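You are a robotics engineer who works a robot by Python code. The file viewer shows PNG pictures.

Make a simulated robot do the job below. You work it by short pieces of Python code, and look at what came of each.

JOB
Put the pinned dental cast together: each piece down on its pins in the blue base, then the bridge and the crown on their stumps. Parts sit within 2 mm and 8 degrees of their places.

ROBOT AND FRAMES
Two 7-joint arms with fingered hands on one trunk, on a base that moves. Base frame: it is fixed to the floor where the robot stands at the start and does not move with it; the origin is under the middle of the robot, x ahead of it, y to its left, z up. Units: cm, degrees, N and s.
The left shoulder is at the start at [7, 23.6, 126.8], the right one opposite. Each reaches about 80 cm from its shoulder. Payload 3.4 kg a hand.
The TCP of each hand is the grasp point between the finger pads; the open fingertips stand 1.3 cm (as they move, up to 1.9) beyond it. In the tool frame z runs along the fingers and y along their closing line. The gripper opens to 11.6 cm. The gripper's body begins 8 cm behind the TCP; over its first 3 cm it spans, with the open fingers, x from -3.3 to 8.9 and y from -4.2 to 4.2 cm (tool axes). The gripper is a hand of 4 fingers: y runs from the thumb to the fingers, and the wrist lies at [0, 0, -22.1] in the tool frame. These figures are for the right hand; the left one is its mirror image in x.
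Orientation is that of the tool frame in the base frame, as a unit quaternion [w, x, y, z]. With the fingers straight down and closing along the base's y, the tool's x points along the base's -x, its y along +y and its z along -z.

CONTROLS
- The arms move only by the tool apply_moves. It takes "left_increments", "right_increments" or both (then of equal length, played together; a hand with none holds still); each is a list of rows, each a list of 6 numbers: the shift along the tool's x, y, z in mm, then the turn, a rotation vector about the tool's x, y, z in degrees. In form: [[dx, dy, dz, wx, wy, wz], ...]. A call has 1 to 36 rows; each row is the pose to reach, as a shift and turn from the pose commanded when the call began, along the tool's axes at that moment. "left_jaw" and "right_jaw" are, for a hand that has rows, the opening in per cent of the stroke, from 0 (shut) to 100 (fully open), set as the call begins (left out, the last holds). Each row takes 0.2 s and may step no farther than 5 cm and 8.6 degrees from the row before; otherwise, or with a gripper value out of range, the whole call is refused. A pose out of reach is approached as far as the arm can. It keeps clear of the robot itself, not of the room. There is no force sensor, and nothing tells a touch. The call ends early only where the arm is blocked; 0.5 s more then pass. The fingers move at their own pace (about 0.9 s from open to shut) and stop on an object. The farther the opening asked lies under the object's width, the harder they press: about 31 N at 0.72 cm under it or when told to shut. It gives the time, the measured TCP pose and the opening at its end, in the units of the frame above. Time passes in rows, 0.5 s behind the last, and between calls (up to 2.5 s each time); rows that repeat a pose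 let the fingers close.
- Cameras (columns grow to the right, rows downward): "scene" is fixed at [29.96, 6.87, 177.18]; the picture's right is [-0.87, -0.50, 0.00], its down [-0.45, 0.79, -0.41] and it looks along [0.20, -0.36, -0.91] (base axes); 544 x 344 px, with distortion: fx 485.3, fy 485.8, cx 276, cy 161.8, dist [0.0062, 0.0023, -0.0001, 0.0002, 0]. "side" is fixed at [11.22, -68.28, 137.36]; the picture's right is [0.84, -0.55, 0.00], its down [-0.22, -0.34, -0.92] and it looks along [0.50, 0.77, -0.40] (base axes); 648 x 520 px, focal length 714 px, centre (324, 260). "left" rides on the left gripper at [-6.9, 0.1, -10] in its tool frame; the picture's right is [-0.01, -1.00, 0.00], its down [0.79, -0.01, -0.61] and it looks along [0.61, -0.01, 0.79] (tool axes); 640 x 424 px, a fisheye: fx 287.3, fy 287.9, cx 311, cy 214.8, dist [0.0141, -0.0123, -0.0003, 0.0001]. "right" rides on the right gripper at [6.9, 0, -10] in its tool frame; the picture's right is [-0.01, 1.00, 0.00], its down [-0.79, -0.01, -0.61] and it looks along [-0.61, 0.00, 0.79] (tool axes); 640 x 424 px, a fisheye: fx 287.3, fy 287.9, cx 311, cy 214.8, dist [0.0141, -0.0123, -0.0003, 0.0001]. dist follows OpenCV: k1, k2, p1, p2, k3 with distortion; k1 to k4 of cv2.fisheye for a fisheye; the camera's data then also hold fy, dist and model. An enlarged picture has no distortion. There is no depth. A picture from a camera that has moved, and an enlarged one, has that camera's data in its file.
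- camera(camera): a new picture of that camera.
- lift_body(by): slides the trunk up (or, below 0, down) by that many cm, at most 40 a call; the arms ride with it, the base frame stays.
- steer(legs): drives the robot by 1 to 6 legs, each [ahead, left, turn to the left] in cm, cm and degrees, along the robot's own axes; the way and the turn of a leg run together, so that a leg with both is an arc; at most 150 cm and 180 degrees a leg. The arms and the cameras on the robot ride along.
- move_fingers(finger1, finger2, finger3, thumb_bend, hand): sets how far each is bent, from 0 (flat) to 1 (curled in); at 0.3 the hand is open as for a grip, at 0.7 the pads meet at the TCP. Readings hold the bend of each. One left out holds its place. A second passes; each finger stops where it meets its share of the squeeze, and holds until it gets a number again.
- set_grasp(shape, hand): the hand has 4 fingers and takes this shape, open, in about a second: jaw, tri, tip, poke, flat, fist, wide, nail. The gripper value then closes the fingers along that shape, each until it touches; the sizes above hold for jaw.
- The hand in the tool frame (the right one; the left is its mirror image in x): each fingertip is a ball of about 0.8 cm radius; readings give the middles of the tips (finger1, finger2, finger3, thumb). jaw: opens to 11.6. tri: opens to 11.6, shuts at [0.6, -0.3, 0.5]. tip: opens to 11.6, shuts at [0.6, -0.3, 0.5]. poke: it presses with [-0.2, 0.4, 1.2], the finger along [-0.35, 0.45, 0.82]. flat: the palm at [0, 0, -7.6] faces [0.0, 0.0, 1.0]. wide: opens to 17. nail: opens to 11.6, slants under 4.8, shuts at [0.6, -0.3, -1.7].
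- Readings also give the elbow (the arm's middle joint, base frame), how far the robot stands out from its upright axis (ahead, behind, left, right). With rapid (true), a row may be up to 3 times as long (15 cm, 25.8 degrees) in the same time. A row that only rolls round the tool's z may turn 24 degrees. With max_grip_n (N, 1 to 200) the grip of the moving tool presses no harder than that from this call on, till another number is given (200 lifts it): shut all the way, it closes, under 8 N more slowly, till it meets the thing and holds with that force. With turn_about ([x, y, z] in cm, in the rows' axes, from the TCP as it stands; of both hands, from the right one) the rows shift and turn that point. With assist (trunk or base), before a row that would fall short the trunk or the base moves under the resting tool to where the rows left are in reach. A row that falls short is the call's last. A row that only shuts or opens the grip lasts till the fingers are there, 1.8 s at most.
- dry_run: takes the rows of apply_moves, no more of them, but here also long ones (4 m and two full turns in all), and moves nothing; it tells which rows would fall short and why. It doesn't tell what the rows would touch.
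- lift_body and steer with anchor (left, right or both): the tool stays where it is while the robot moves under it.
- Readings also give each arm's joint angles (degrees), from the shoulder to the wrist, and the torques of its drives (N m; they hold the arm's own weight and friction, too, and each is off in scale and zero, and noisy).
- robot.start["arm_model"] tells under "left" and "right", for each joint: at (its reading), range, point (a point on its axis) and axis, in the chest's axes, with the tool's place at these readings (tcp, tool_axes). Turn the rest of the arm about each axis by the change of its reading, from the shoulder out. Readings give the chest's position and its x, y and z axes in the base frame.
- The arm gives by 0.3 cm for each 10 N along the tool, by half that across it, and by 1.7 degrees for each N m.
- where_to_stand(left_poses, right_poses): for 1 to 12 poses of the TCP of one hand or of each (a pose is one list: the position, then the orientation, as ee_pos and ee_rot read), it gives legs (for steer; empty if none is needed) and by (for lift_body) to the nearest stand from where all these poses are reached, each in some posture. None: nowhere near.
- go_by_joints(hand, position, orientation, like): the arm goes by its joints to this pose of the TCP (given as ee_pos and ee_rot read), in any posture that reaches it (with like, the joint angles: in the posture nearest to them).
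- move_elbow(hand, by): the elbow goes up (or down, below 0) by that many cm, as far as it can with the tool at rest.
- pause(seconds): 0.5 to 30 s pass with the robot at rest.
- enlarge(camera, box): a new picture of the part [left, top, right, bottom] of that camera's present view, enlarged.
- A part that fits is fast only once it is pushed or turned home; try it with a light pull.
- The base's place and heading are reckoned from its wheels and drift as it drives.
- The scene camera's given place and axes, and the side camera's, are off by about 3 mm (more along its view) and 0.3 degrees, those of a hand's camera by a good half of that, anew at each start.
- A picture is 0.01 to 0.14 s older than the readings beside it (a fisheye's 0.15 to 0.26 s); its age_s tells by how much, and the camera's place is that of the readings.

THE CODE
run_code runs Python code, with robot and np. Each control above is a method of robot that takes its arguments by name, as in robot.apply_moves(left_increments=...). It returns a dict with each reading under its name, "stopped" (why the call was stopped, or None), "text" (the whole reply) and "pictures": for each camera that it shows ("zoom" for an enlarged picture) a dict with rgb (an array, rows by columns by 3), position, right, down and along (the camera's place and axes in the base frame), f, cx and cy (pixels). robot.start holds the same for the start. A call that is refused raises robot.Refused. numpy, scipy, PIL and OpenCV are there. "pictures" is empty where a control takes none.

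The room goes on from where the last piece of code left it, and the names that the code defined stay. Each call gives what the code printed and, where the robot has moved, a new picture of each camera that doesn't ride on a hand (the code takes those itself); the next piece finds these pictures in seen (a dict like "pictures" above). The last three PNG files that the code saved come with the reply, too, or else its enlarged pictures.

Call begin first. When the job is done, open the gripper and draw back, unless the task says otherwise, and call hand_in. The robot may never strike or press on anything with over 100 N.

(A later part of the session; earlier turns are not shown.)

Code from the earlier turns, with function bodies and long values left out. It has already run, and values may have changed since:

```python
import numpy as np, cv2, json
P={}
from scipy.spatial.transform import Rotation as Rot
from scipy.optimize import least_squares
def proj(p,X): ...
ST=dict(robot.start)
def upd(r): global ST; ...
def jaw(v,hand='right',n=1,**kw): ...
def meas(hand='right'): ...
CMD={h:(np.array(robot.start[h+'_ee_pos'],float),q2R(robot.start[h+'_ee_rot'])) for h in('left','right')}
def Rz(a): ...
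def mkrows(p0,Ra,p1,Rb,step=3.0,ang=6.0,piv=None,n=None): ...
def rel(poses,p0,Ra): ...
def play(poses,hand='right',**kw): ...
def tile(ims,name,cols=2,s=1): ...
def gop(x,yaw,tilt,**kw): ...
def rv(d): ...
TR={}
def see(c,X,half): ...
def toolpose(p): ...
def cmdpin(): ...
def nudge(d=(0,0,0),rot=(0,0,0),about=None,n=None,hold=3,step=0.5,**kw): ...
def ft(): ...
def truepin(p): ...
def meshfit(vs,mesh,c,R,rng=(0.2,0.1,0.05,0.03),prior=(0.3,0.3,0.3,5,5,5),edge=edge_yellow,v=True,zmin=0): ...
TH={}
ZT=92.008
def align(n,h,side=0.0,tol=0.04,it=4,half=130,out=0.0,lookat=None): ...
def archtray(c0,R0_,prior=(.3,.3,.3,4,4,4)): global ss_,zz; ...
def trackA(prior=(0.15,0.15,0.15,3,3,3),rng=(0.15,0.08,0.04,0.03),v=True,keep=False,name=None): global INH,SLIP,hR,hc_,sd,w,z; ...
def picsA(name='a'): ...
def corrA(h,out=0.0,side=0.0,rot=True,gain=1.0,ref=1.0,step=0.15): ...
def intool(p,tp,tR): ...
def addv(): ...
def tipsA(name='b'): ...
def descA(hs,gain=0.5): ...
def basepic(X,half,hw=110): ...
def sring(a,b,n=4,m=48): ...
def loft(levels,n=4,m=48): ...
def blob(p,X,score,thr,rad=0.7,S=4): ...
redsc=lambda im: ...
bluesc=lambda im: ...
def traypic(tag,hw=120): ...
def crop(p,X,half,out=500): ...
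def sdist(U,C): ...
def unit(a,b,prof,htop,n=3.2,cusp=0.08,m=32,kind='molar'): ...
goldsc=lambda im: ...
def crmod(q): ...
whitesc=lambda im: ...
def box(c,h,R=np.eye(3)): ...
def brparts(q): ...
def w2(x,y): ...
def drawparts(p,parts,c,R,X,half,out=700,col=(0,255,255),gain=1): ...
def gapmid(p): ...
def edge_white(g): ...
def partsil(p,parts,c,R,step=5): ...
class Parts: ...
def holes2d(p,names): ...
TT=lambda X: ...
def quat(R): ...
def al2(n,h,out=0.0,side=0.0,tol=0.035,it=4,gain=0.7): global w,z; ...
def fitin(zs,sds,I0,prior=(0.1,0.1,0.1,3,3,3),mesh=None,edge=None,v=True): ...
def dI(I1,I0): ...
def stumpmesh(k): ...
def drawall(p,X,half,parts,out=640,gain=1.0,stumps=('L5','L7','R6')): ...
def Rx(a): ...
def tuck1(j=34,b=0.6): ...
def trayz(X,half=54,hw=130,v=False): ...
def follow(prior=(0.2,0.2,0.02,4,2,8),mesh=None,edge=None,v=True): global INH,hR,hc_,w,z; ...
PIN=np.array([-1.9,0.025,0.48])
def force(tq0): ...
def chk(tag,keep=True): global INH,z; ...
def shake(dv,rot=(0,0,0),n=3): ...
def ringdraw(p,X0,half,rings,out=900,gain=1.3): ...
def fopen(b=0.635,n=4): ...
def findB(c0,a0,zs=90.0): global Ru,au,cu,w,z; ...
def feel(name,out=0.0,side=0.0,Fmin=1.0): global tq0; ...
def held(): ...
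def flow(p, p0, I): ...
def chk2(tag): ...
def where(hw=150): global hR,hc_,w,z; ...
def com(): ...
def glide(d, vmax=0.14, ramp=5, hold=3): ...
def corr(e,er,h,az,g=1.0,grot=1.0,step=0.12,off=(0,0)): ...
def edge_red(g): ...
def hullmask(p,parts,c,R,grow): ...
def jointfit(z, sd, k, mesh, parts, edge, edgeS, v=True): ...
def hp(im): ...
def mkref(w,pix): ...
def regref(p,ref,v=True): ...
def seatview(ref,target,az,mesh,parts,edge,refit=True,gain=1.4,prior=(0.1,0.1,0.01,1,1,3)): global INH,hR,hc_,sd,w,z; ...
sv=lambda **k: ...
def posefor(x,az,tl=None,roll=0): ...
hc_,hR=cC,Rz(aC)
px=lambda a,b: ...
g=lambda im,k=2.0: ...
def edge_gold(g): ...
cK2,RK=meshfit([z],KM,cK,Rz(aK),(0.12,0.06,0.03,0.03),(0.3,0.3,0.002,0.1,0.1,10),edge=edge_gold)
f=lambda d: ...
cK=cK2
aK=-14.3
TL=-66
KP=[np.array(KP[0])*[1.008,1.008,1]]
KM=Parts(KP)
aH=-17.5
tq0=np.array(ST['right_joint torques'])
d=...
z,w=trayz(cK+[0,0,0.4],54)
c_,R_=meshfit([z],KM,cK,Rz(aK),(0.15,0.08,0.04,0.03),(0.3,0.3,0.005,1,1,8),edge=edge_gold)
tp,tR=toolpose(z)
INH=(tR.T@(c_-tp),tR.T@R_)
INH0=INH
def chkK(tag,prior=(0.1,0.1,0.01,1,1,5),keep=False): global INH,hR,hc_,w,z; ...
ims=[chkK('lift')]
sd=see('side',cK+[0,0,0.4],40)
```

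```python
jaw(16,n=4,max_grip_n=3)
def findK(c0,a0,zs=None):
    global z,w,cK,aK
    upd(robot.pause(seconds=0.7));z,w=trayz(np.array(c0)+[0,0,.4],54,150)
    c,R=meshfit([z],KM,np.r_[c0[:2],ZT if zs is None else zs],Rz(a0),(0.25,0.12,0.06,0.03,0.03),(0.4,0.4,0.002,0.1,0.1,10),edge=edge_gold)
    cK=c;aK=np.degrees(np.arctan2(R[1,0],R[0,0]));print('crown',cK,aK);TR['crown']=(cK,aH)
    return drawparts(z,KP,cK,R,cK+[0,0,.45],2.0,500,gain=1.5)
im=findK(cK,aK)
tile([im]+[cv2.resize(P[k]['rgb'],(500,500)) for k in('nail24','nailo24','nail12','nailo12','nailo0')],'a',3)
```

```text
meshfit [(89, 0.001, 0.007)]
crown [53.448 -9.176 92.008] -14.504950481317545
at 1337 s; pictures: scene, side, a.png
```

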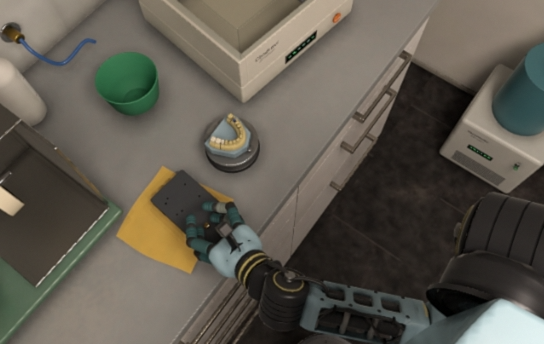

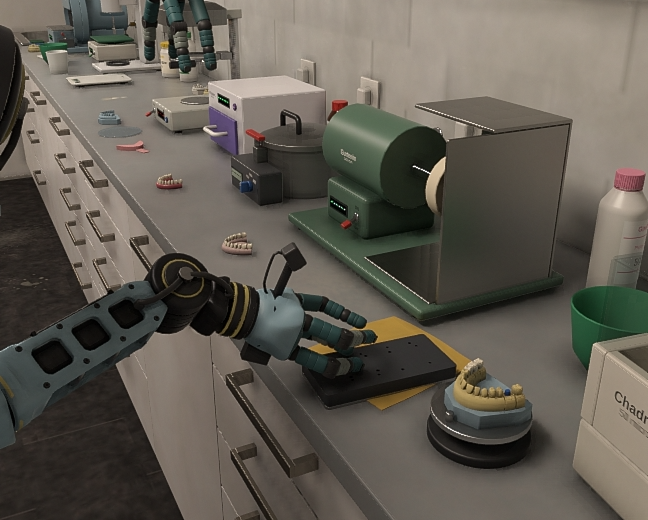

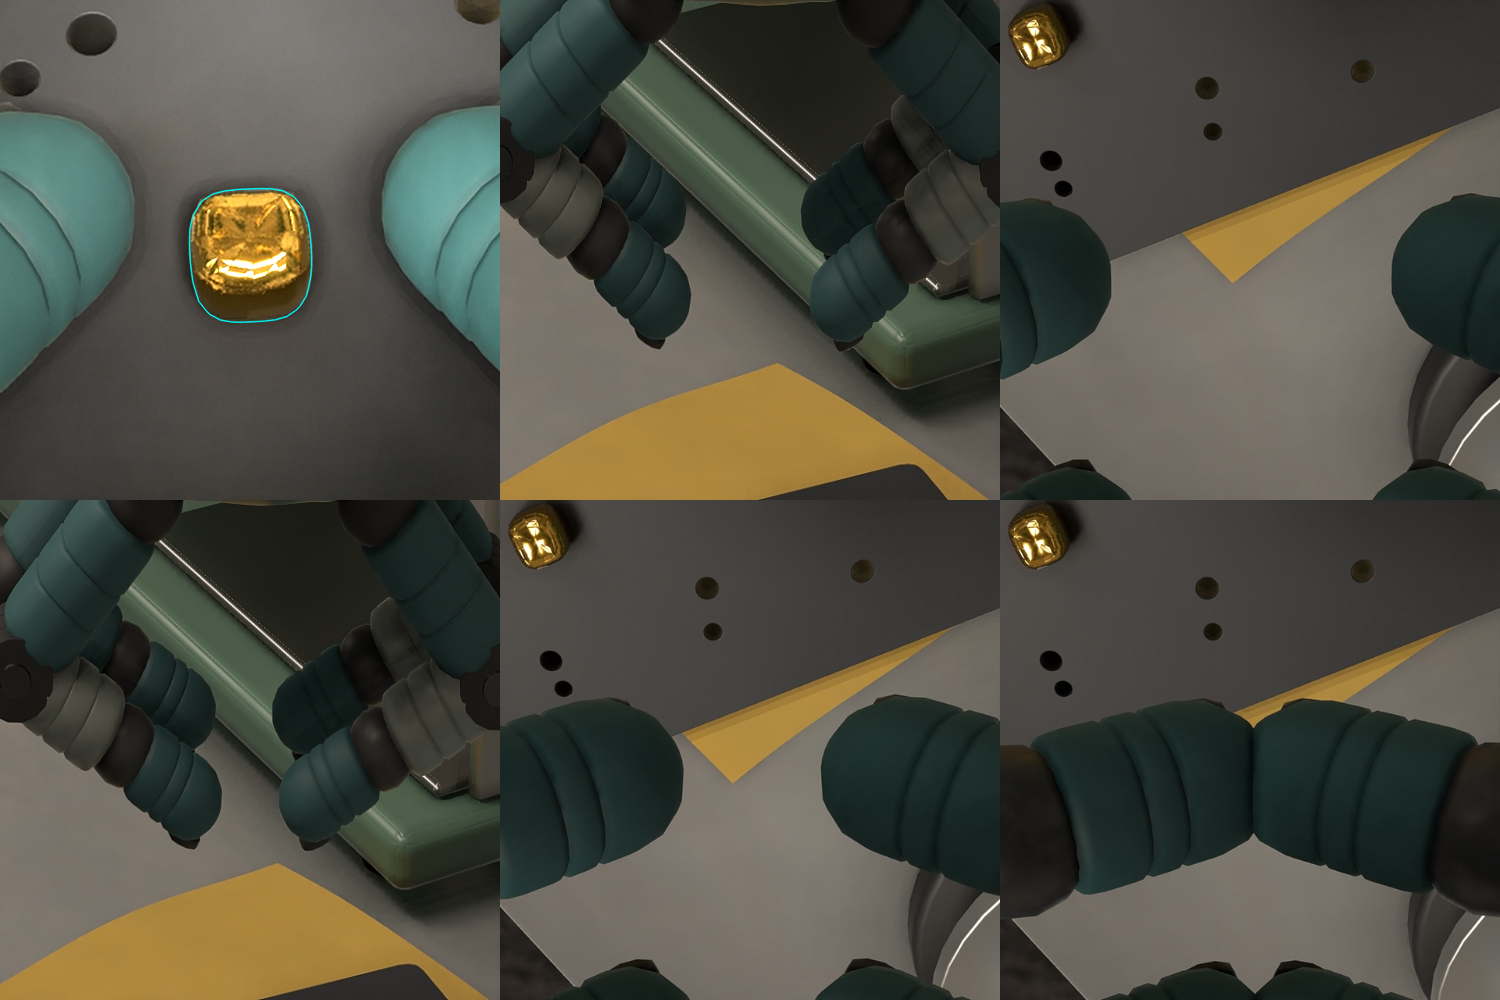

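```python
gop(cK+[0,0,3],180+aH,TL,step=0.6,hold=1)
jaw(35,n=1)
gop([53.6,-13.8,ZT+3.5],180+aH,TL,step=1.0,hold=3)
upd(robot.pause(seconds=0.7))
XE=np.array([53.5,-14.2,ZT])
z,w=trayz(XE,70,160,v=True);sd=see('side',XE-[0,0,1],40)
im,M=crop(z,XE,3.5,700);im=g(im,1.5)
for x in np.arange(50,57.1,1):
    for y in np.arange(-17,-11,1):
        u=M@np.r_[proj(z,np.array([x,y,ZT])),1];cv2.circle(im,tuple(u.astype(int)),2,(255,0,0) if (x,y)!=(53,-14) else (0,255,0),-1)
tile([im,g(crop(sd,XE-[0,0,1],3,700)[0],1.8)],'a')
print({k:v.round(2) for k,v in TH.items()})
```

```text
right at [53.95 -9.21 96.93] err [ 0.176  0.043 -0.009] [0.169 0.169 0.173] q [-25.1, -1.0, -23.6, 122.4, -57.1, -48.9, 141.5]
right at [ 53.98 -13.83  97.45] err [0.054 0.047 0.011] [-0.011  0.037  0.201] q [-26.1, 4.5, -17.2, 126.4, -47.4, -47.6, 138.3]
regtray 4 0.045 [ 0.031  0.069  0.031  0.01  -0.02  -0.02 ]
{'redbig0': array([62.5 , -9.01, 92.01]), 'redbig1': array([62.78, -9.97, 92.01]), 'blue0': array([59.09, -9.34, 92.01]), 'blue1': array([59.51, -8.3 , 92.01]), 'blank0': array([56.08, -8.52, 92.01]), 'blank1': array([55.83, -7.8 , 92.01]), 'tooth0': array([ 55.35, -11.9 ,  92.01]), 'tooth1': array([ 54.92, -12.67,  92.01]), 'redsm0': array([ 51.89, -11.31,  92.01]), 'redsm1': array([ 51.69, -11.92,  92.01])}
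at 1342 s; pictures: scene, side, a.png
```

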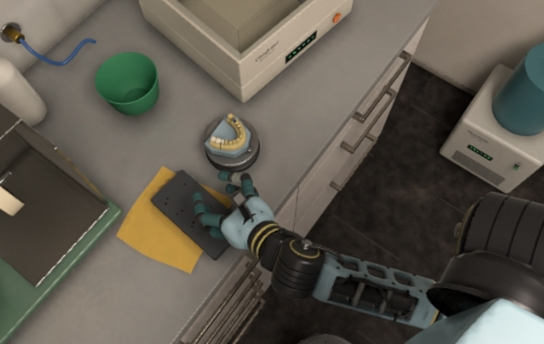

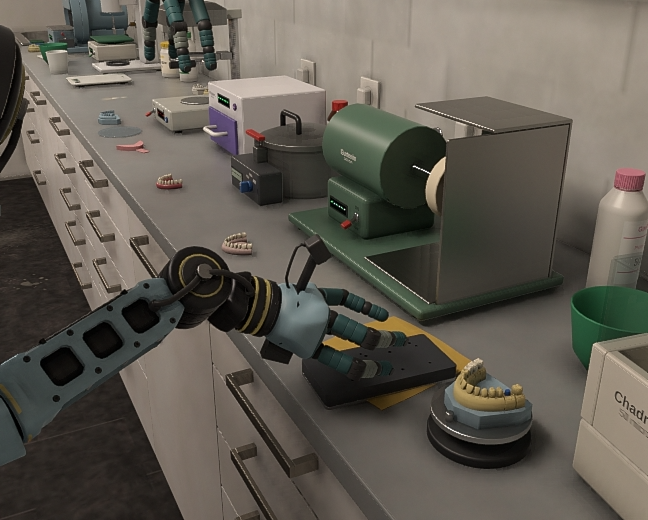

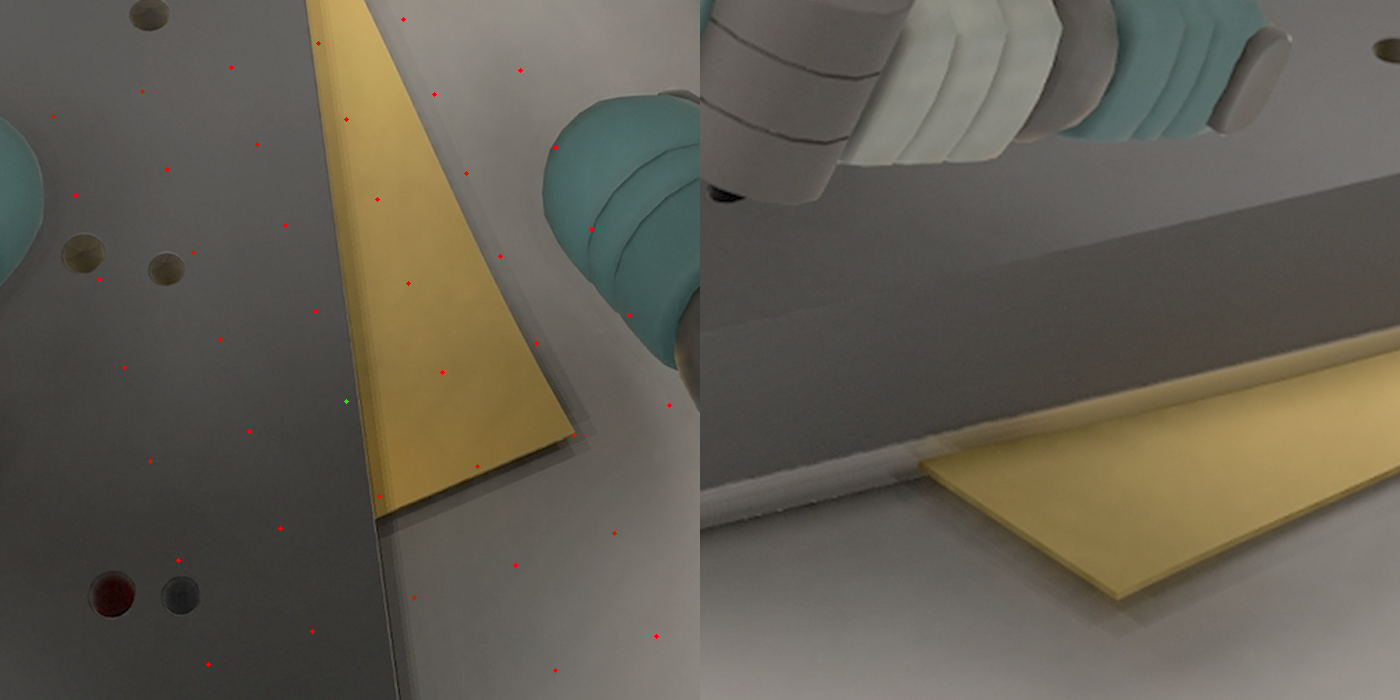

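```python
Mi=np.linalg.inv(np.r_[M,[[0,0,1]]])
def edgeline(p,E0,aE,ts=np.arange(-3,3.01,0.2),rr=0.3):
    im=cv2.GaussianBlur(p['rgb'].astype(np.float32),(0,0),0.7);ss=np.arange(-rr,rr,0.005);o=[]
    for t in ts:
        X=E0+np.outer(0*ss+t,Rz(aE)[:,0])+np.outer(ss,Rz(aE)[:,1]);U=proj(p,X).astype(np.float32)
        if U.min()<3 or U.max()>im.shape[0]-3: continue
        q=cv2.remap(im,U[None,:,0],U[None,:,1],cv2.INTER_LINEAR)[0]
        if ((q[:,1]-q[:,0])/(q.sum(1)+10)>0.04).any(): continue
        d=np.linalg.norm(np.log(q[4:]+10)-np.log(q[:-4]+10),axis=1);i=np.argmax(d)
        if d[i]>0.12: o.append((t,ss[i+2]))
    o=np.array(o);s=least_squares(lambda k:(k[0]+k[1]*o[:,0]-o[:,1])/0.01,[0,0],loss='cauchy');print('edge',len(o),s.x,np.median(np.abs(s.fun))*0.01)
    return E0+s.x[0]*Rz(aE)[:,1],aE+np.degrees(s.x[1])
E0,aE=edgeline(z,np.array([53,-14.13,ZT]),-13.4);print(E0,aE)
aH=-14.0;TR['crown']=(cK,aH)
gop(cK+[0,0,3],180+aH,TL,step=1.0,hold=1)
jaw(16,n=1)
gop(cK+[0,0,1.5],180+aH,TL,step=0.5,hold=3)
d=al2('crown',0.88,it=4,tol=0.03)
jaw(6,n=6,max_grip_n=2)
upd(robot.pause(seconds=0.5));z,w=trayz(cK+[0,0,0.4],54)
c_,R_=meshfit([z],KM,cK,Rz(aK),(0.15,0.08,0.04,0.03),(0.3,0.3,0.005,1,1,8),edge=edge_gold);print(c_-cK,gapmid(z))
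tp,tR=toolpose(z);INH=(tR.T@(c_-tp),tR.T@R_);INH0=INH
cE=E0+Rz(aE)@[-0.35,0.33,0];print(cE)
ims=[chkK('start')]
v=cE-hc_;v[2]=0
glide(v*0.25,0.08,3);ims.append(chkK('25%',prior=(0.2,0.2,0.02,3,3,8)))
tile(ims,'a',2)
```

```text
edge 31 [0.009 0.037] 0.003946559666573637
[ 53.002 -14.121  92.008] -11.260934481942758
right at [53.81 -9.1  96.96] err [0.032 0.133 0.021] [-0.095  0.104 -0.174] q [-25.5, 1.6, -22.9, 123.8, -52.8, -47.3, 138.9]
right at [53.85 -9.26 95.39] err [ 0.072 -0.027 -0.049] [-0.095  0.104 -0.174] q [-25.5, 2.3, -22.9, 121.1, -54.6, -45.8, 142.5]
pinch in part frame [0.002 0.08  1.538] read h 1.46 cmd 1.5 tq [1.86, -1.85, -1.0, 5.19, -0.42, 0.47, -0.03]
pinch in part frame [ 0.035 -0.008  0.861] read h 0.77 cmd 0.84 tq [1.92, -1.82, -1.06, 5.19, -0.41, 0.45, -0.03]
pinch in part frame [ 0.035 -0.01   0.859] read h 0.77 cmd 0.86 tq [1.9, -1.89, -0.98, 5.19, -0.41, 0.45, -0.03]
pinch in part frame [-0.024  0.087  0.91 ] read h 0.86 cmd 0.87 tq [1.92, -1.8, -1.01, 5.21, -0.41, 0.45, -0.03]
meshfit [(57, 0.002, 0.011)]
[ 0.027  0.063 -0.   ] (np.float64(-0.3650000000000393), np.float64(0.44999999999994333), np.float64(0.04249999999995202))
[ 52.723 -13.729  92.008]
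start (array([-0.001,  0.012, -0.003]), array([ 1.1, -0.2, -0.6])) gap 0.81 0.04 crown [53.47  -9.099 92.013] az -15.6 pinch h 0.917
25% (array([0.026, 0.008, 0.059]), array([ 0.5, -0.5,  0.2])) gap 0.82 0.04 crown [ 53.323 -10.24   92.   ] az -14.7 pinch h 0.842
at 1361 s; pictures: scene, side, a.png
```

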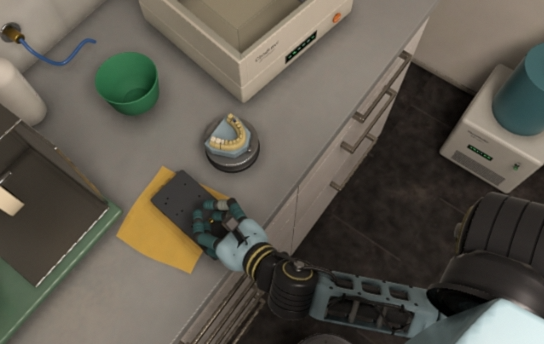

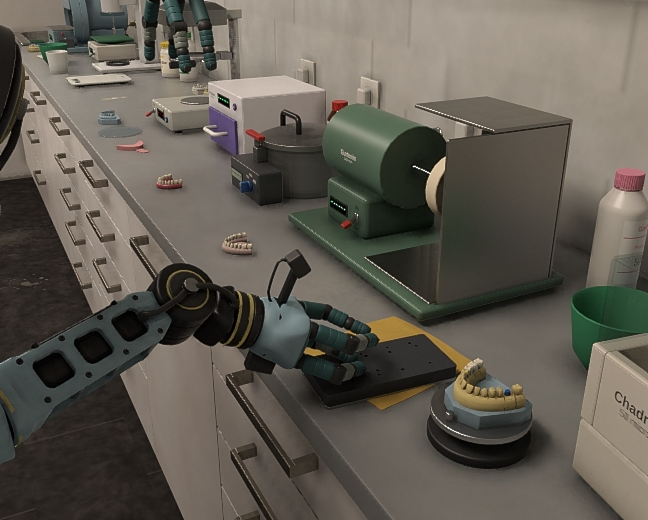

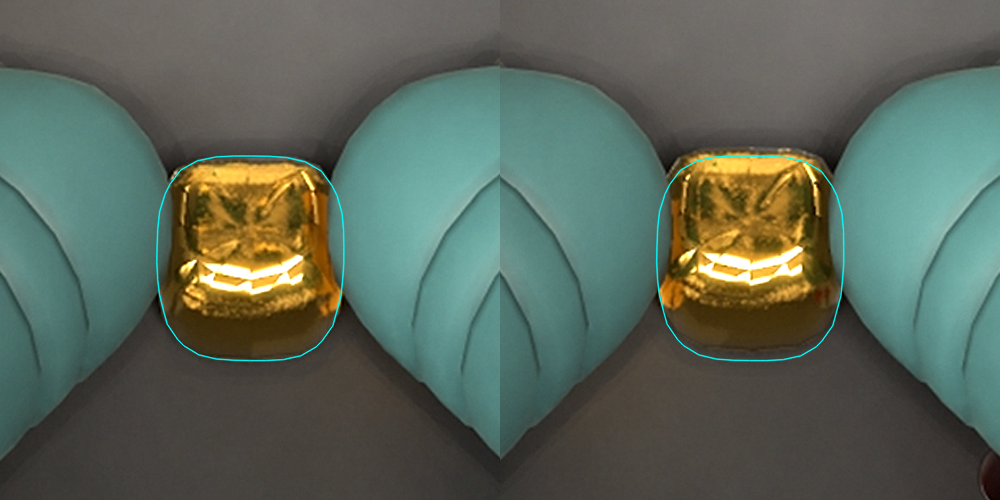

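```python
def folK(tag):
    global z,w,INH,hc_,hR
    upd(robot.pause(seconds=0.6));tp,tR=meas();X=tp+tR@INH[0];z,w=trayz(X+[0,0,.4],54,150);tp,tR=toolpose(z);c0,R0_=tp+tR@INH[0],tR@INH[1]
    a0=np.degrees(np.arctan2(R0_[1,0],R0_[0,0]))
    hc_,hR=meshfit([z],KM,np.r_[c0[:2],ZT],Rz(a0),(0.15,0.08,0.04,0.03),(0.2,0.2,0.003,0.5,0.5,6),edge=edge_gold,v=False);gm=gapmid(z)
    INH=(tR.T@(hc_-tp),tR.T@hR)
    print(tag,'crown',hc_,'az',round(np.degrees(np.arctan2(hR[1,0],hR[0,0])),1),'edge frame',Rz(aE).T@(hc_-E0),'pinch',Rz(aH).T@(truepin(z)-hc_),'gap',round(gm[1]-gm[0],3),round(gm[2],3),'F',force(tq0).round(1))
    return drawparts(z,KP,hc_,hR,hc_+[0,0,.45],1.8,500,gain=1.5)
tq0=np.array(ST['right_joint torques']);ims=[]
for fr in(0.33,0.5,0.7):
    v=cE-hc_;v[2]=0;v=v*fr+[0,0,0.87-(truepin(z)[2]-ZT)]
    glide(v,0.08,3);ims.append(folK(str(fr)))
tile(ims,'a',3)
```

```text
0.33 crown [ 53.135 -11.512  92.008] az -14.5 edge frame [-0.38   2.585  0.   ] pinch [-0.076  0.016  0.864] gap 0.81 0.04 F [ 0.   0.1 -0. ]
0.5 crown [ 52.949 -12.596  92.008] az -14.8 edge frame [-0.35   1.485  0.   ] pinch [-0.113  0.022  0.89 ] gap 0.81 0.04 F [ 0.2  0.3 -0.1]
0.7 crown [ 52.879 -13.462  92.008] az -14.4 edge frame [-0.249  0.622 -0.   ] pinch [-0.143  0.035  0.904] gap 0.81 0.04 F [ 0.2  0.5 -0.4]
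at 1375 s; pictures: scene, side, a.png
```

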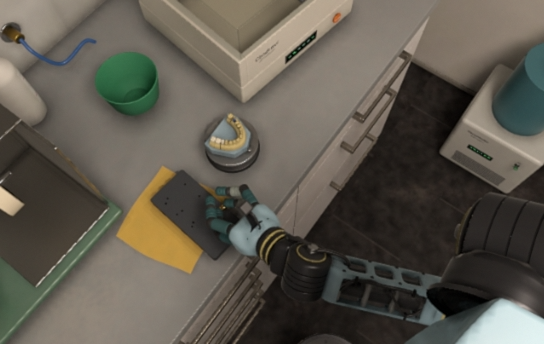

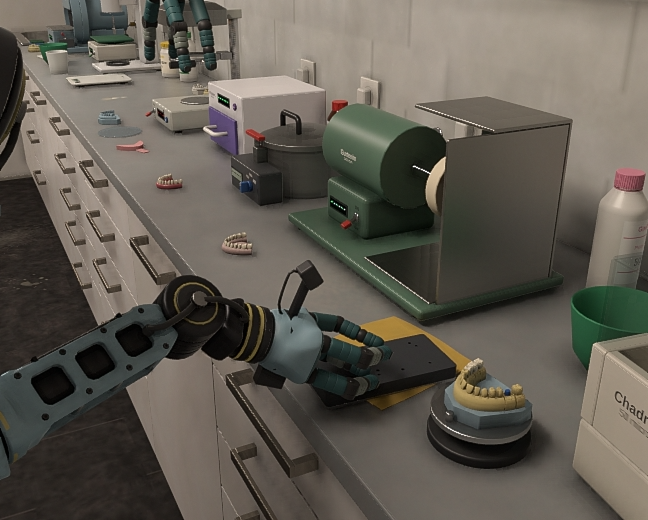

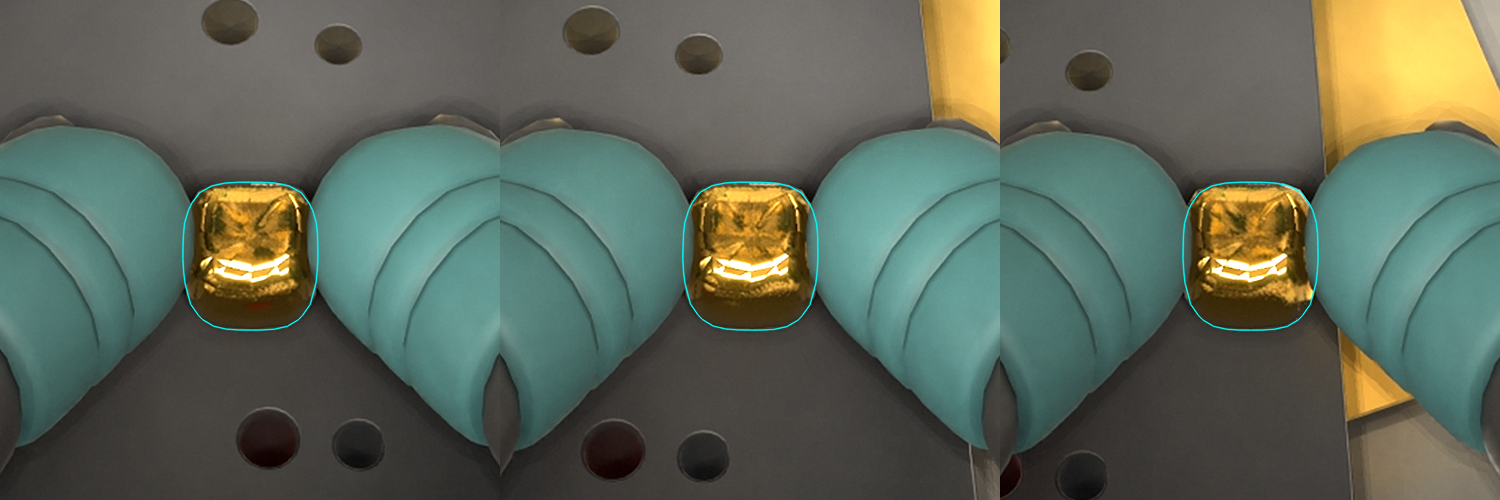

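```python
E0,aE=edgeline(z,E0,aE,ts=np.arange(-3,3.01,0.15),rr=0.2);print(Rz(aE).T@(hc_-E0))
for it in range(3):
    e=Rz(aE).T@(hc_-E0)
    if e[1]<0.36: break
    glide(Rz(aE)@[0.03,(0.33-e[1])*0.75,0.87-(truepin(z)[2]-ZT)],0.05,2);im=folK('edge')
    E0,aE=edgeline(z,E0,aE,ts=np.arange(-3,3.01,0.15),rr=0.2);print(Rz(aE).T@(hc_-E0))
jaw(16,n=5,max_grip_n=3)
im2=findK(hc_,-14.5);E0,aE=edgeline(z,E0,aE,ts=np.arange(-3,3.01,0.15),rr=0.2);print(Rz(aE).T@(cK-E0))
tile([im,im2],'a',2)
```

```text
edge 30 [ 0.006 -0.005] 0.002301784089468975
[-0.252  0.615 -0.   ]
edge crown [ 52.784 -13.639  92.008] az -15.0 edge frame [-0.31   0.423 -0.   ] pinch [-0.157  0.031  0.836] gap 0.82 0.04 F [-0.1  0.8  0.1]
edge 32 [0.001 0.001] 0.0025084663963460554
[-0.309  0.423 -0.   ]
edge crown [ 52.854 -13.699  92.008] az -14.8 edge frame [-0.229  0.377  0.   ] pinch [-0.164  0.012  0.911] gap 0.82 0.04 F [-0.3  0.7 -0.2]
edge 33 [0.001 0.001] 0.0016969764074870435
[-0.229  0.377  0.   ]
edge crown [ 52.85  -13.705  92.008] az -14.6 edge frame [-0.231  0.37   0.   ] pinch [-0.162  0.017  0.914] gap 0.82 0.04 F [-0.2  0.7 -0.2]
edge 33 [-0.001  0.   ] 0.0008208884268442832
[-0.231  0.371  0.   ]
meshfit [(61, 0.002, 0.006)]
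crown [ 52.867 -13.704  92.008] -15.454663187482495
edge 40 [ 0.003 -0.001] 0.0021433548795280638
[-0.215  0.372 -0.   ]
at 1384 s; pictures: scene, side, a.png
```

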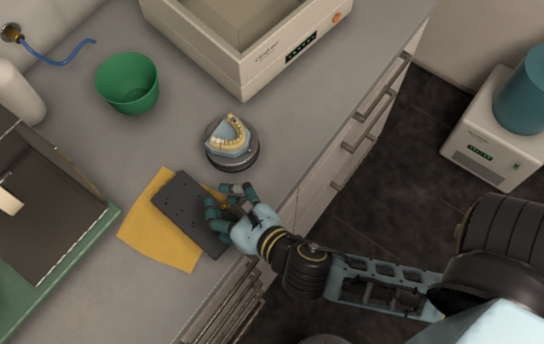

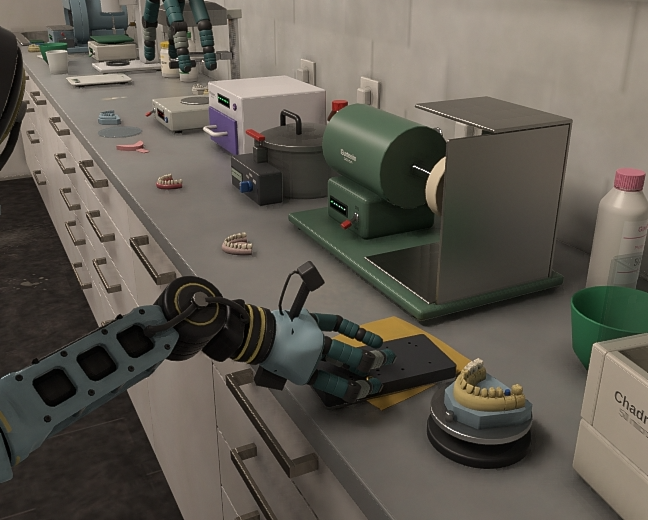

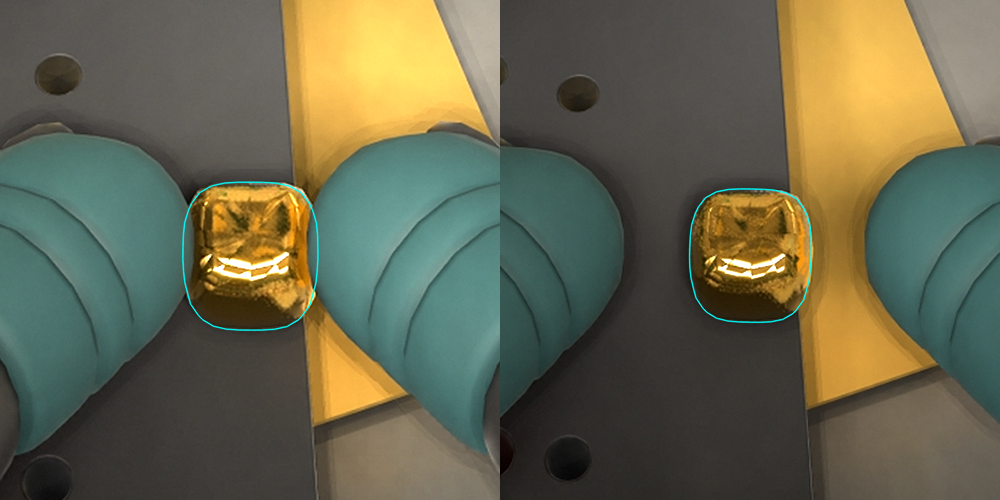

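```python
aH=-14.5;ROLL=17
TR['crown']=(cK,aH)
dc=truepin(z)-cmdpin()
p0,Ra=CMD['right'];p1,R1=posefor(cK+Rz(aH)@[0,-0.04,1.0]-dc,aH,roll=ROLL)
print(robot.dry_run(right_increments=rel([(p1,R1),(p1-[0,0,.6],R1)],p0,Ra))['text'][:400])
nudge([0,0,0.8],step=0.3,hold=0)
p0,Ra=CMD['right'];ps=mkrows(p0,Ra,p1+[0,0,0.7],R1,0.3,2.0,PIN);play(ps+[ps[-1]]*3)
d=al2('crown',1.0,side=-0.04,it=2)
d=al2('crown',0.49,side=-0.04,it=5,tol=0.025)
tq0=np.array(ST['right_joint torques'])
sd=see('side',cK+[0,0,0.4],40);print(ST['right_joint angles'],gapmid(z))
tile([drawparts(z,KP,cK,Rz(aK),cK+[0,0,.45],2.2,640,gain=1.3),drawparts(sd,KP,cK,Rz(aK),cK+[0,0,.45],3,640,gain=1.6)],'a')
```

```text
every row is in reach
right fingertips at the last pose, as now bent (base frame): [[53.6, -16.8, 95.2], [52.4, -15.4, 91.9], [53.3, -12.3, 92.8], [54.5, -13.7, 96.1]]
pinch in part frame [ 0.025 -0.103  1.649] read h 1.67 cmd 1.66 tq [1.07, 0.17, -0.06, 5.32, -0.27, 0.56, -0.04]
pinch in part frame [ 0.005 -0.034  1.03 ] read h 1.02 cmd 1.01 tq [1.17, 0.2, -0.12, 5.32, -0.27, 0.58, -0.04]
pinch in part frame [ 0.004 -0.035  1.028] read h 1.02 cmd 1.01 tq [1.09, -0.05, -0.18, 5.3, -0.28, 0.56, -0.04]
pinch in part frame [-0.015 -0.05   0.525] read h 0.5 cmd 0.47 tq [0.99, -0.13, -0.34, 5.34, -0.24, 0.61, -0.04]
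pinch in part frame [ 0.007 -0.041  0.463] read h 0.46 cmd 0.45 tq [1.07, -0.2, -0.34, 5.29, -0.23, 0.61, -0.04]
pinch in part frame [ 0.009 -0.04   0.463] read h 0.46 cmd 0.47 tq [1.07, -0.34, -0.34, 5.3, -0.24, 0.61, -0.05]
pinch in part frame [ 0.011 -0.039  0.46 ] read h 0.46 cmd 0.49 tq [1.15, -0.19, -0.33, 5.28, -0.24, 0.61, -0.05]
[-32.4, 5.6, -9.5, 124.0, -35.3, -29.8, 146.8] (np.float64(-0.9450000000000269), np.float64(0.3399999999999457), np.float64(-0.3025000000000406))
at 1398 s; pictures: scene, side, a.png
```

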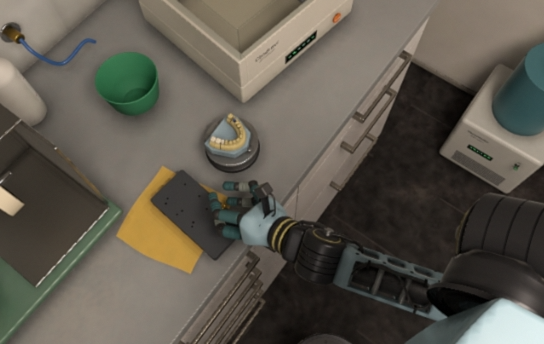

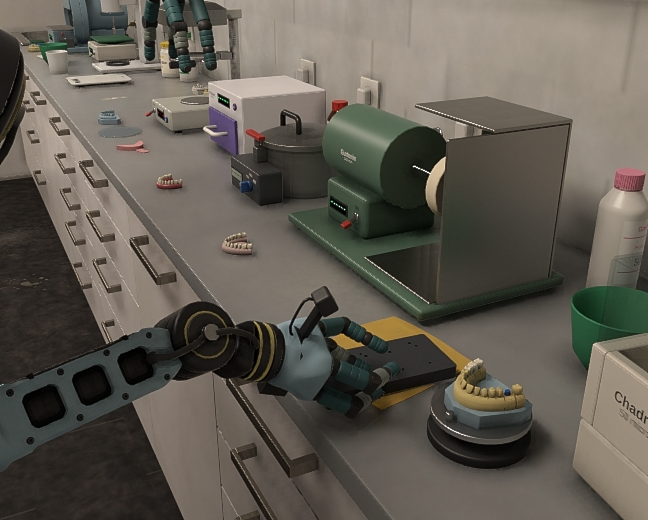

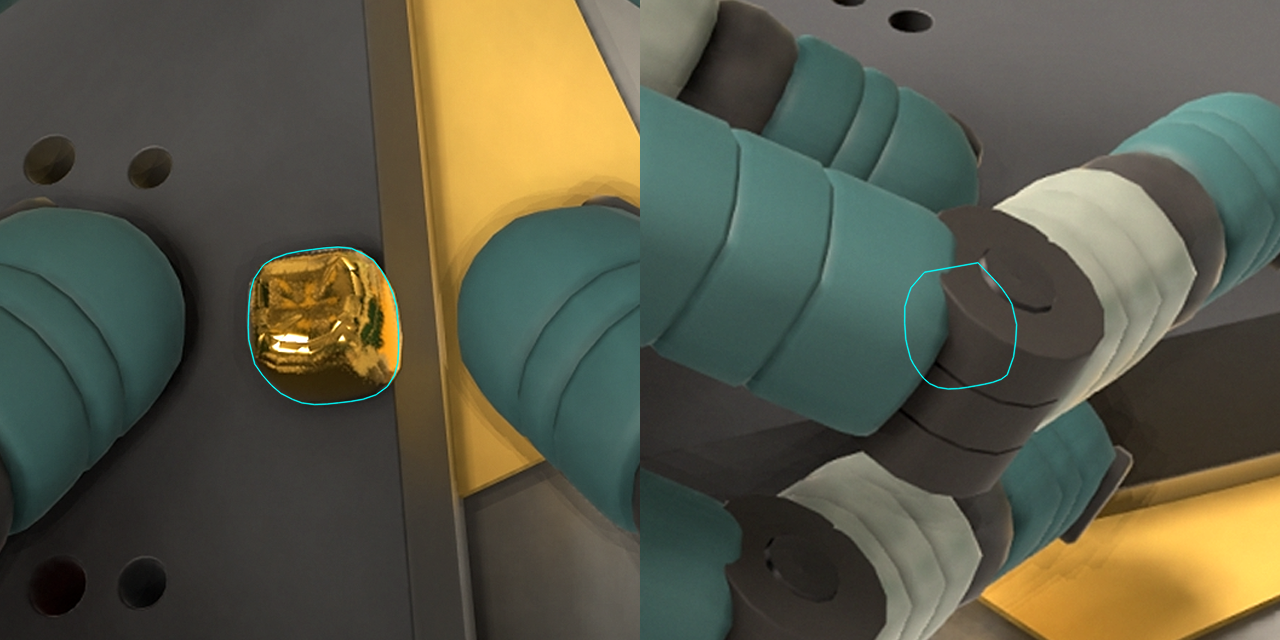

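```python
jaw(8,n=6,max_grip_n=2)
def lookK(tag,c0,R0_,prior=(0.2,0.2,0.05,10,3,6)):
    global z,w,hc_,hR,INH
    upd(robot.pause(seconds=0.6));z,w=trayz(np.array(c0)+[0,0,.4],54,150)
    hc_,hR=meshfit([z],KM,c0,R0_,(0.15,0.08,0.04,0.03),prior,edge=edge_gold,v=True);tp,tR=toolpose(z);INH=(tR.T@(hc_-tp),tR.T@hR)
    print(tag,'crown',Rz(aH).T@(hc_-cK),'rot',np.degrees(Rot.from_matrix(Rz(aH).T@hR).as_rotvec()).round(1),'pinch in crown',hR.T@(truepin(z)-hc_),'gap',np.round(gapmid(z),2),'F',force(tq0).round(1),ST['right_fingertips'][1:3])
    return [drawparts(z,KP,hc_,hR,hc_+[0,0,.45],1.6,560,gain=1.3),g(crop(z,hc_+[0,0,.45],0.8,560)[0],1.4)]
ims=lookK('8%',cK,Rz(aK))
tile(ims,'a')
```

```text
meshfit [(58, 0.001, 0.007)]
8% crown [ 0.108 -0.06  -0.004] rot [-4.5 -0.5 -0.8] pinch in crown [-0.086 -0.026  0.533] gap [-0.44  0.34 -0.05] F [ 0.3 -0.1 -0. ] [[-1.99, 1.29, 0.4], [-1.92, -1.33, 0.51]]
at 1401 s; pictures: scene, side, a.png
```

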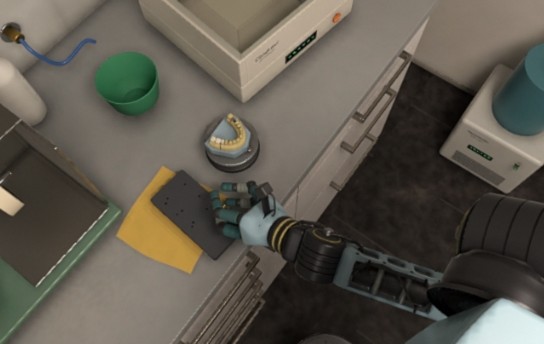

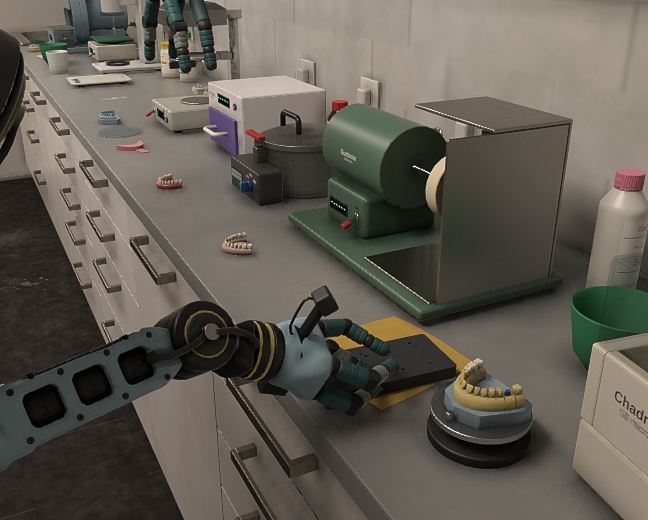

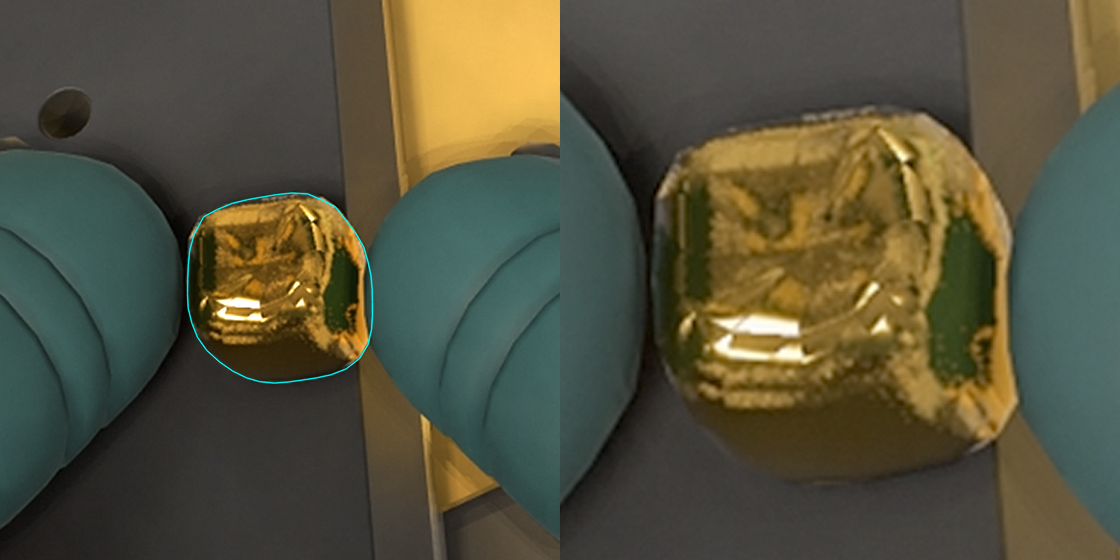

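```python
jaw(12,n=5,max_grip_n=2)
im=findK(hc_,aK);E0,aE=edgeline(z,E0,aE,ts=np.arange(-3,3.01,0.15),rr=0.12);print(Rz(aE).T@(cK-E0))
d=al2('crown',0.47,out=0.03,side=0.0,it=5,tol=0.025)
im2=findK(cK,aK);print(Rz(aH).T@(truepin(z)-cK))
tile([im,im2],'a')
```

```text
meshfit [(67, 0.0, 0.006)]
crown [ 52.96  -13.751  92.008] -13.30335868499998
edge 37 [-0.012  0.002] 0.0018264374713300082
[-0.114  0.357 -0.   ]
pinch in part frame [-0.087 -0.02   0.53 ] read h 0.52 cmd 0.49 tq [1.06, -0.2, -0.33, 5.28, -0.26, 0.61, -0.05]
pinch in part frame [0.004 0.031 0.442] read h 0.34 cmd 0.43 tq [1.09, -0.19, -0.36, 5.3, -0.24, 0.61, -0.04]
pinch in part frame [0.005 0.031 0.444] read h 0.34 cmd 0.45 tq [1.09, -0.21, -0.29, 5.37, -0.24, 0.62, -0.04]
pinch in part frame [0.002 0.034 0.448] read h 0.35 cmd 0.46 tq [1.03, -0.08, -0.32, 5.27, -0.24, 0.6, -0.05]
pinch in part frame [ 0.079 -0.036  0.512] read h 0.48 cmd 0.48 tq [1.11, -0.26, -0.29, 5.31, -0.24, 0.61, -0.04]
meshfit [(68, 0.002, 0.009)]
crown [ 52.955 -13.757  92.008] -13.59073593640682
[ 0.082 -0.03   0.511]
at 1412 s; pictures: scene, side, a.png
```

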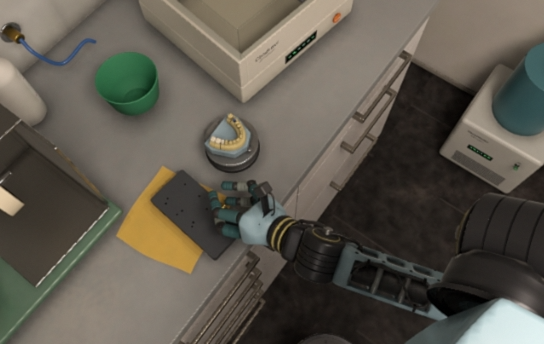

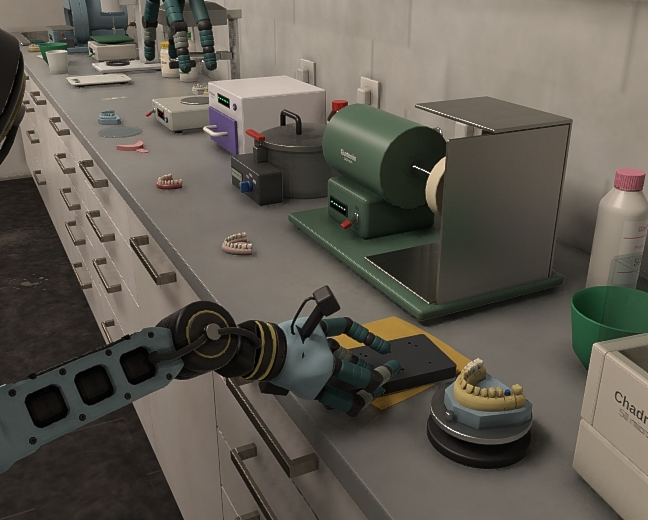

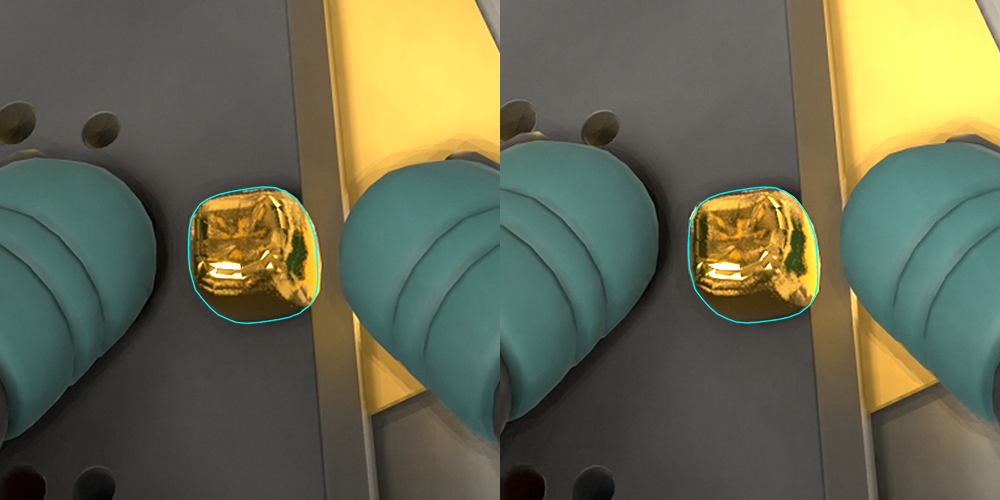

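```python
for it in range(5):
    d=Rz(aH).T@(truepin(z)-cK);print(d)
    if -0.005<d[0]<0.065 and 0.43<d[2]<0.495 and abs(d[1]+0.01)<0.05: break
    nudge(Rz(aH)@(np.array([0.035,-0.01,0.465])-d)*0.6,step=0.05);upd(robot.pause(seconds=0.8));z,w=trayz(cK+[0,0,.5],54)
tq0=np.array(ST['right_joint torques'])
jaw(0,n=7,max_grip_n=3)
ims=lookK('shut',cK,rv(Rz(aH)@[8,0,0])@Rz(aK),prior=(0.2,0.2,0.05,15,4,6))
tile(ims,'a')
```

```text
[ 0.082 -0.03   0.511]
[0.023 0.042 0.478]
[ 0.041 -0.051  0.432]
meshfit [(40, -0.0, 0.004)]
shut crown [ 0.02  -0.087  0.003] rot [7.5 1.1 2. ] pinch in crown [-0.048  0.1    0.493] gap [-0.28  0.51  0.12] F [-0.5  0.4  1.9] [[-1.94, 1.2, 0.48], [-1.82, -1.06, 0.48]]
at 1418 s; pictures: scene, side, a.png
```

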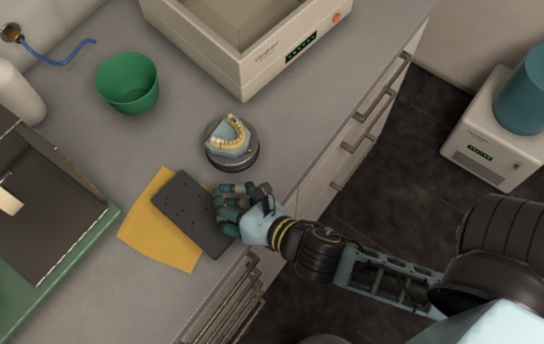

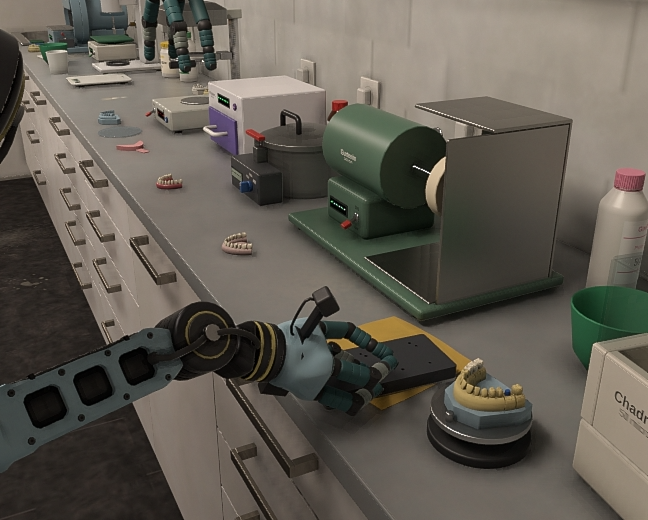

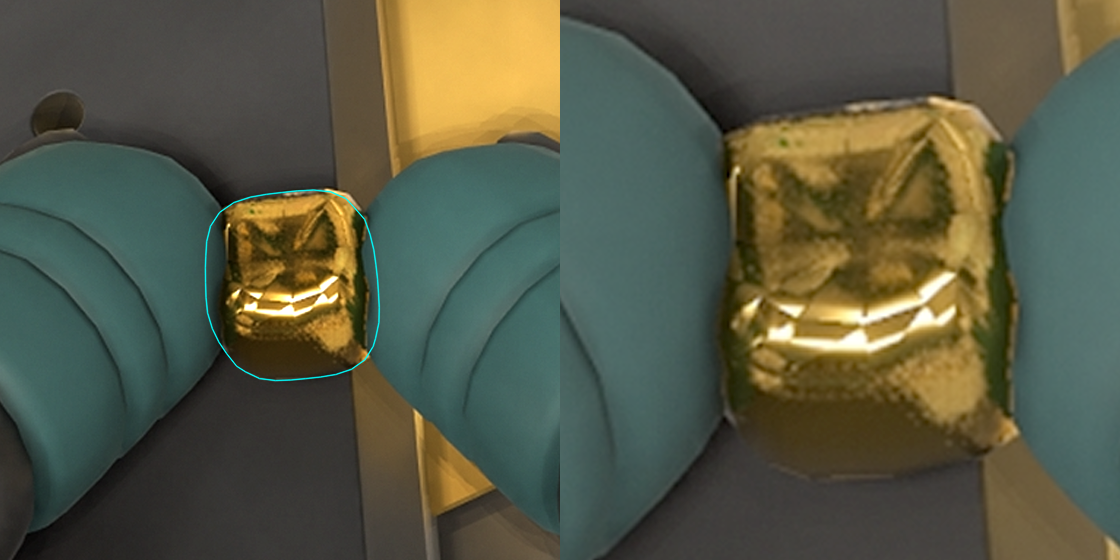

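```python
INH0=INH;Zlift=z
def inK(tag,prior=(0.1,0.1,0.01,5,3,5),keep=True):
    global z,w,INH,hc_,hR
    upd(robot.pause(seconds=0.6));tp,tR=meas();X=tp+tR@INH[0];z,w=trayz(X+[0,0,.4],54,150);gm=gapmid(z)
    try: I=fitin([z],[],INH,prior=prior,mesh=KM,edge=edge_gold,v=False)
    except Exception as ex: print('fit failed');I=INH
    tp,tR=toolpose(z);hc_,hR=tp+tR@I[0],tR@I[1]
    print(tag,dI(I,INH0),'gap',round(gm[1]-gm[0],3),round(gm[2],3),'crown',hc_,'rot',np.degrees(Rot.from_matrix(Rz(aH).T@hR).as_rotvec()).round(1),'pinch in crown',hR.T@(truepin(z)-hc_))
    if keep: INH=I
    t=intool(z,tp,tR);return drawparts(t,KP,INH0[0],INH0[1],INH0[0]+INH0[1]@[0,0,.45],0.9,500,gain=1.4)
ims=[inK('before')]
glide([0,0,0.35],0.05,3);ims.append(inK('lift'))
upd(robot.pause(seconds=2));ims.append(inK('wait'))
tile(ims,'a',3)
```

```text
before (array([-0.001, -0.002, -0.002]), array([-0.3,  0.2,  1.4])) gap 0.795 0.122 crown [ 52.95  -13.844  92.008] rot [7.2 1.1 3.4] pinch in crown [-0.047  0.101  0.495]
lift (array([ 0.004, -0.007,  0.008]), array([1.2, 0. , 2.1])) gap 0.785 0.137 crown [ 53.032 -13.902  92.296] rot [8.8 0.9 4. ] pinch in crown [-0.048  0.119  0.482]
wait (array([ 0.004, -0.003,  0.009]), array([ 2.1, -0.2,  2.5])) gap 0.785 0.137 crown [ 53.032 -13.899  92.295] rot [9.7 0.7 4.5] pinch in crown [-0.046  0.123  0.479]
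at 1424 s; pictures: scene, side, a.png
```

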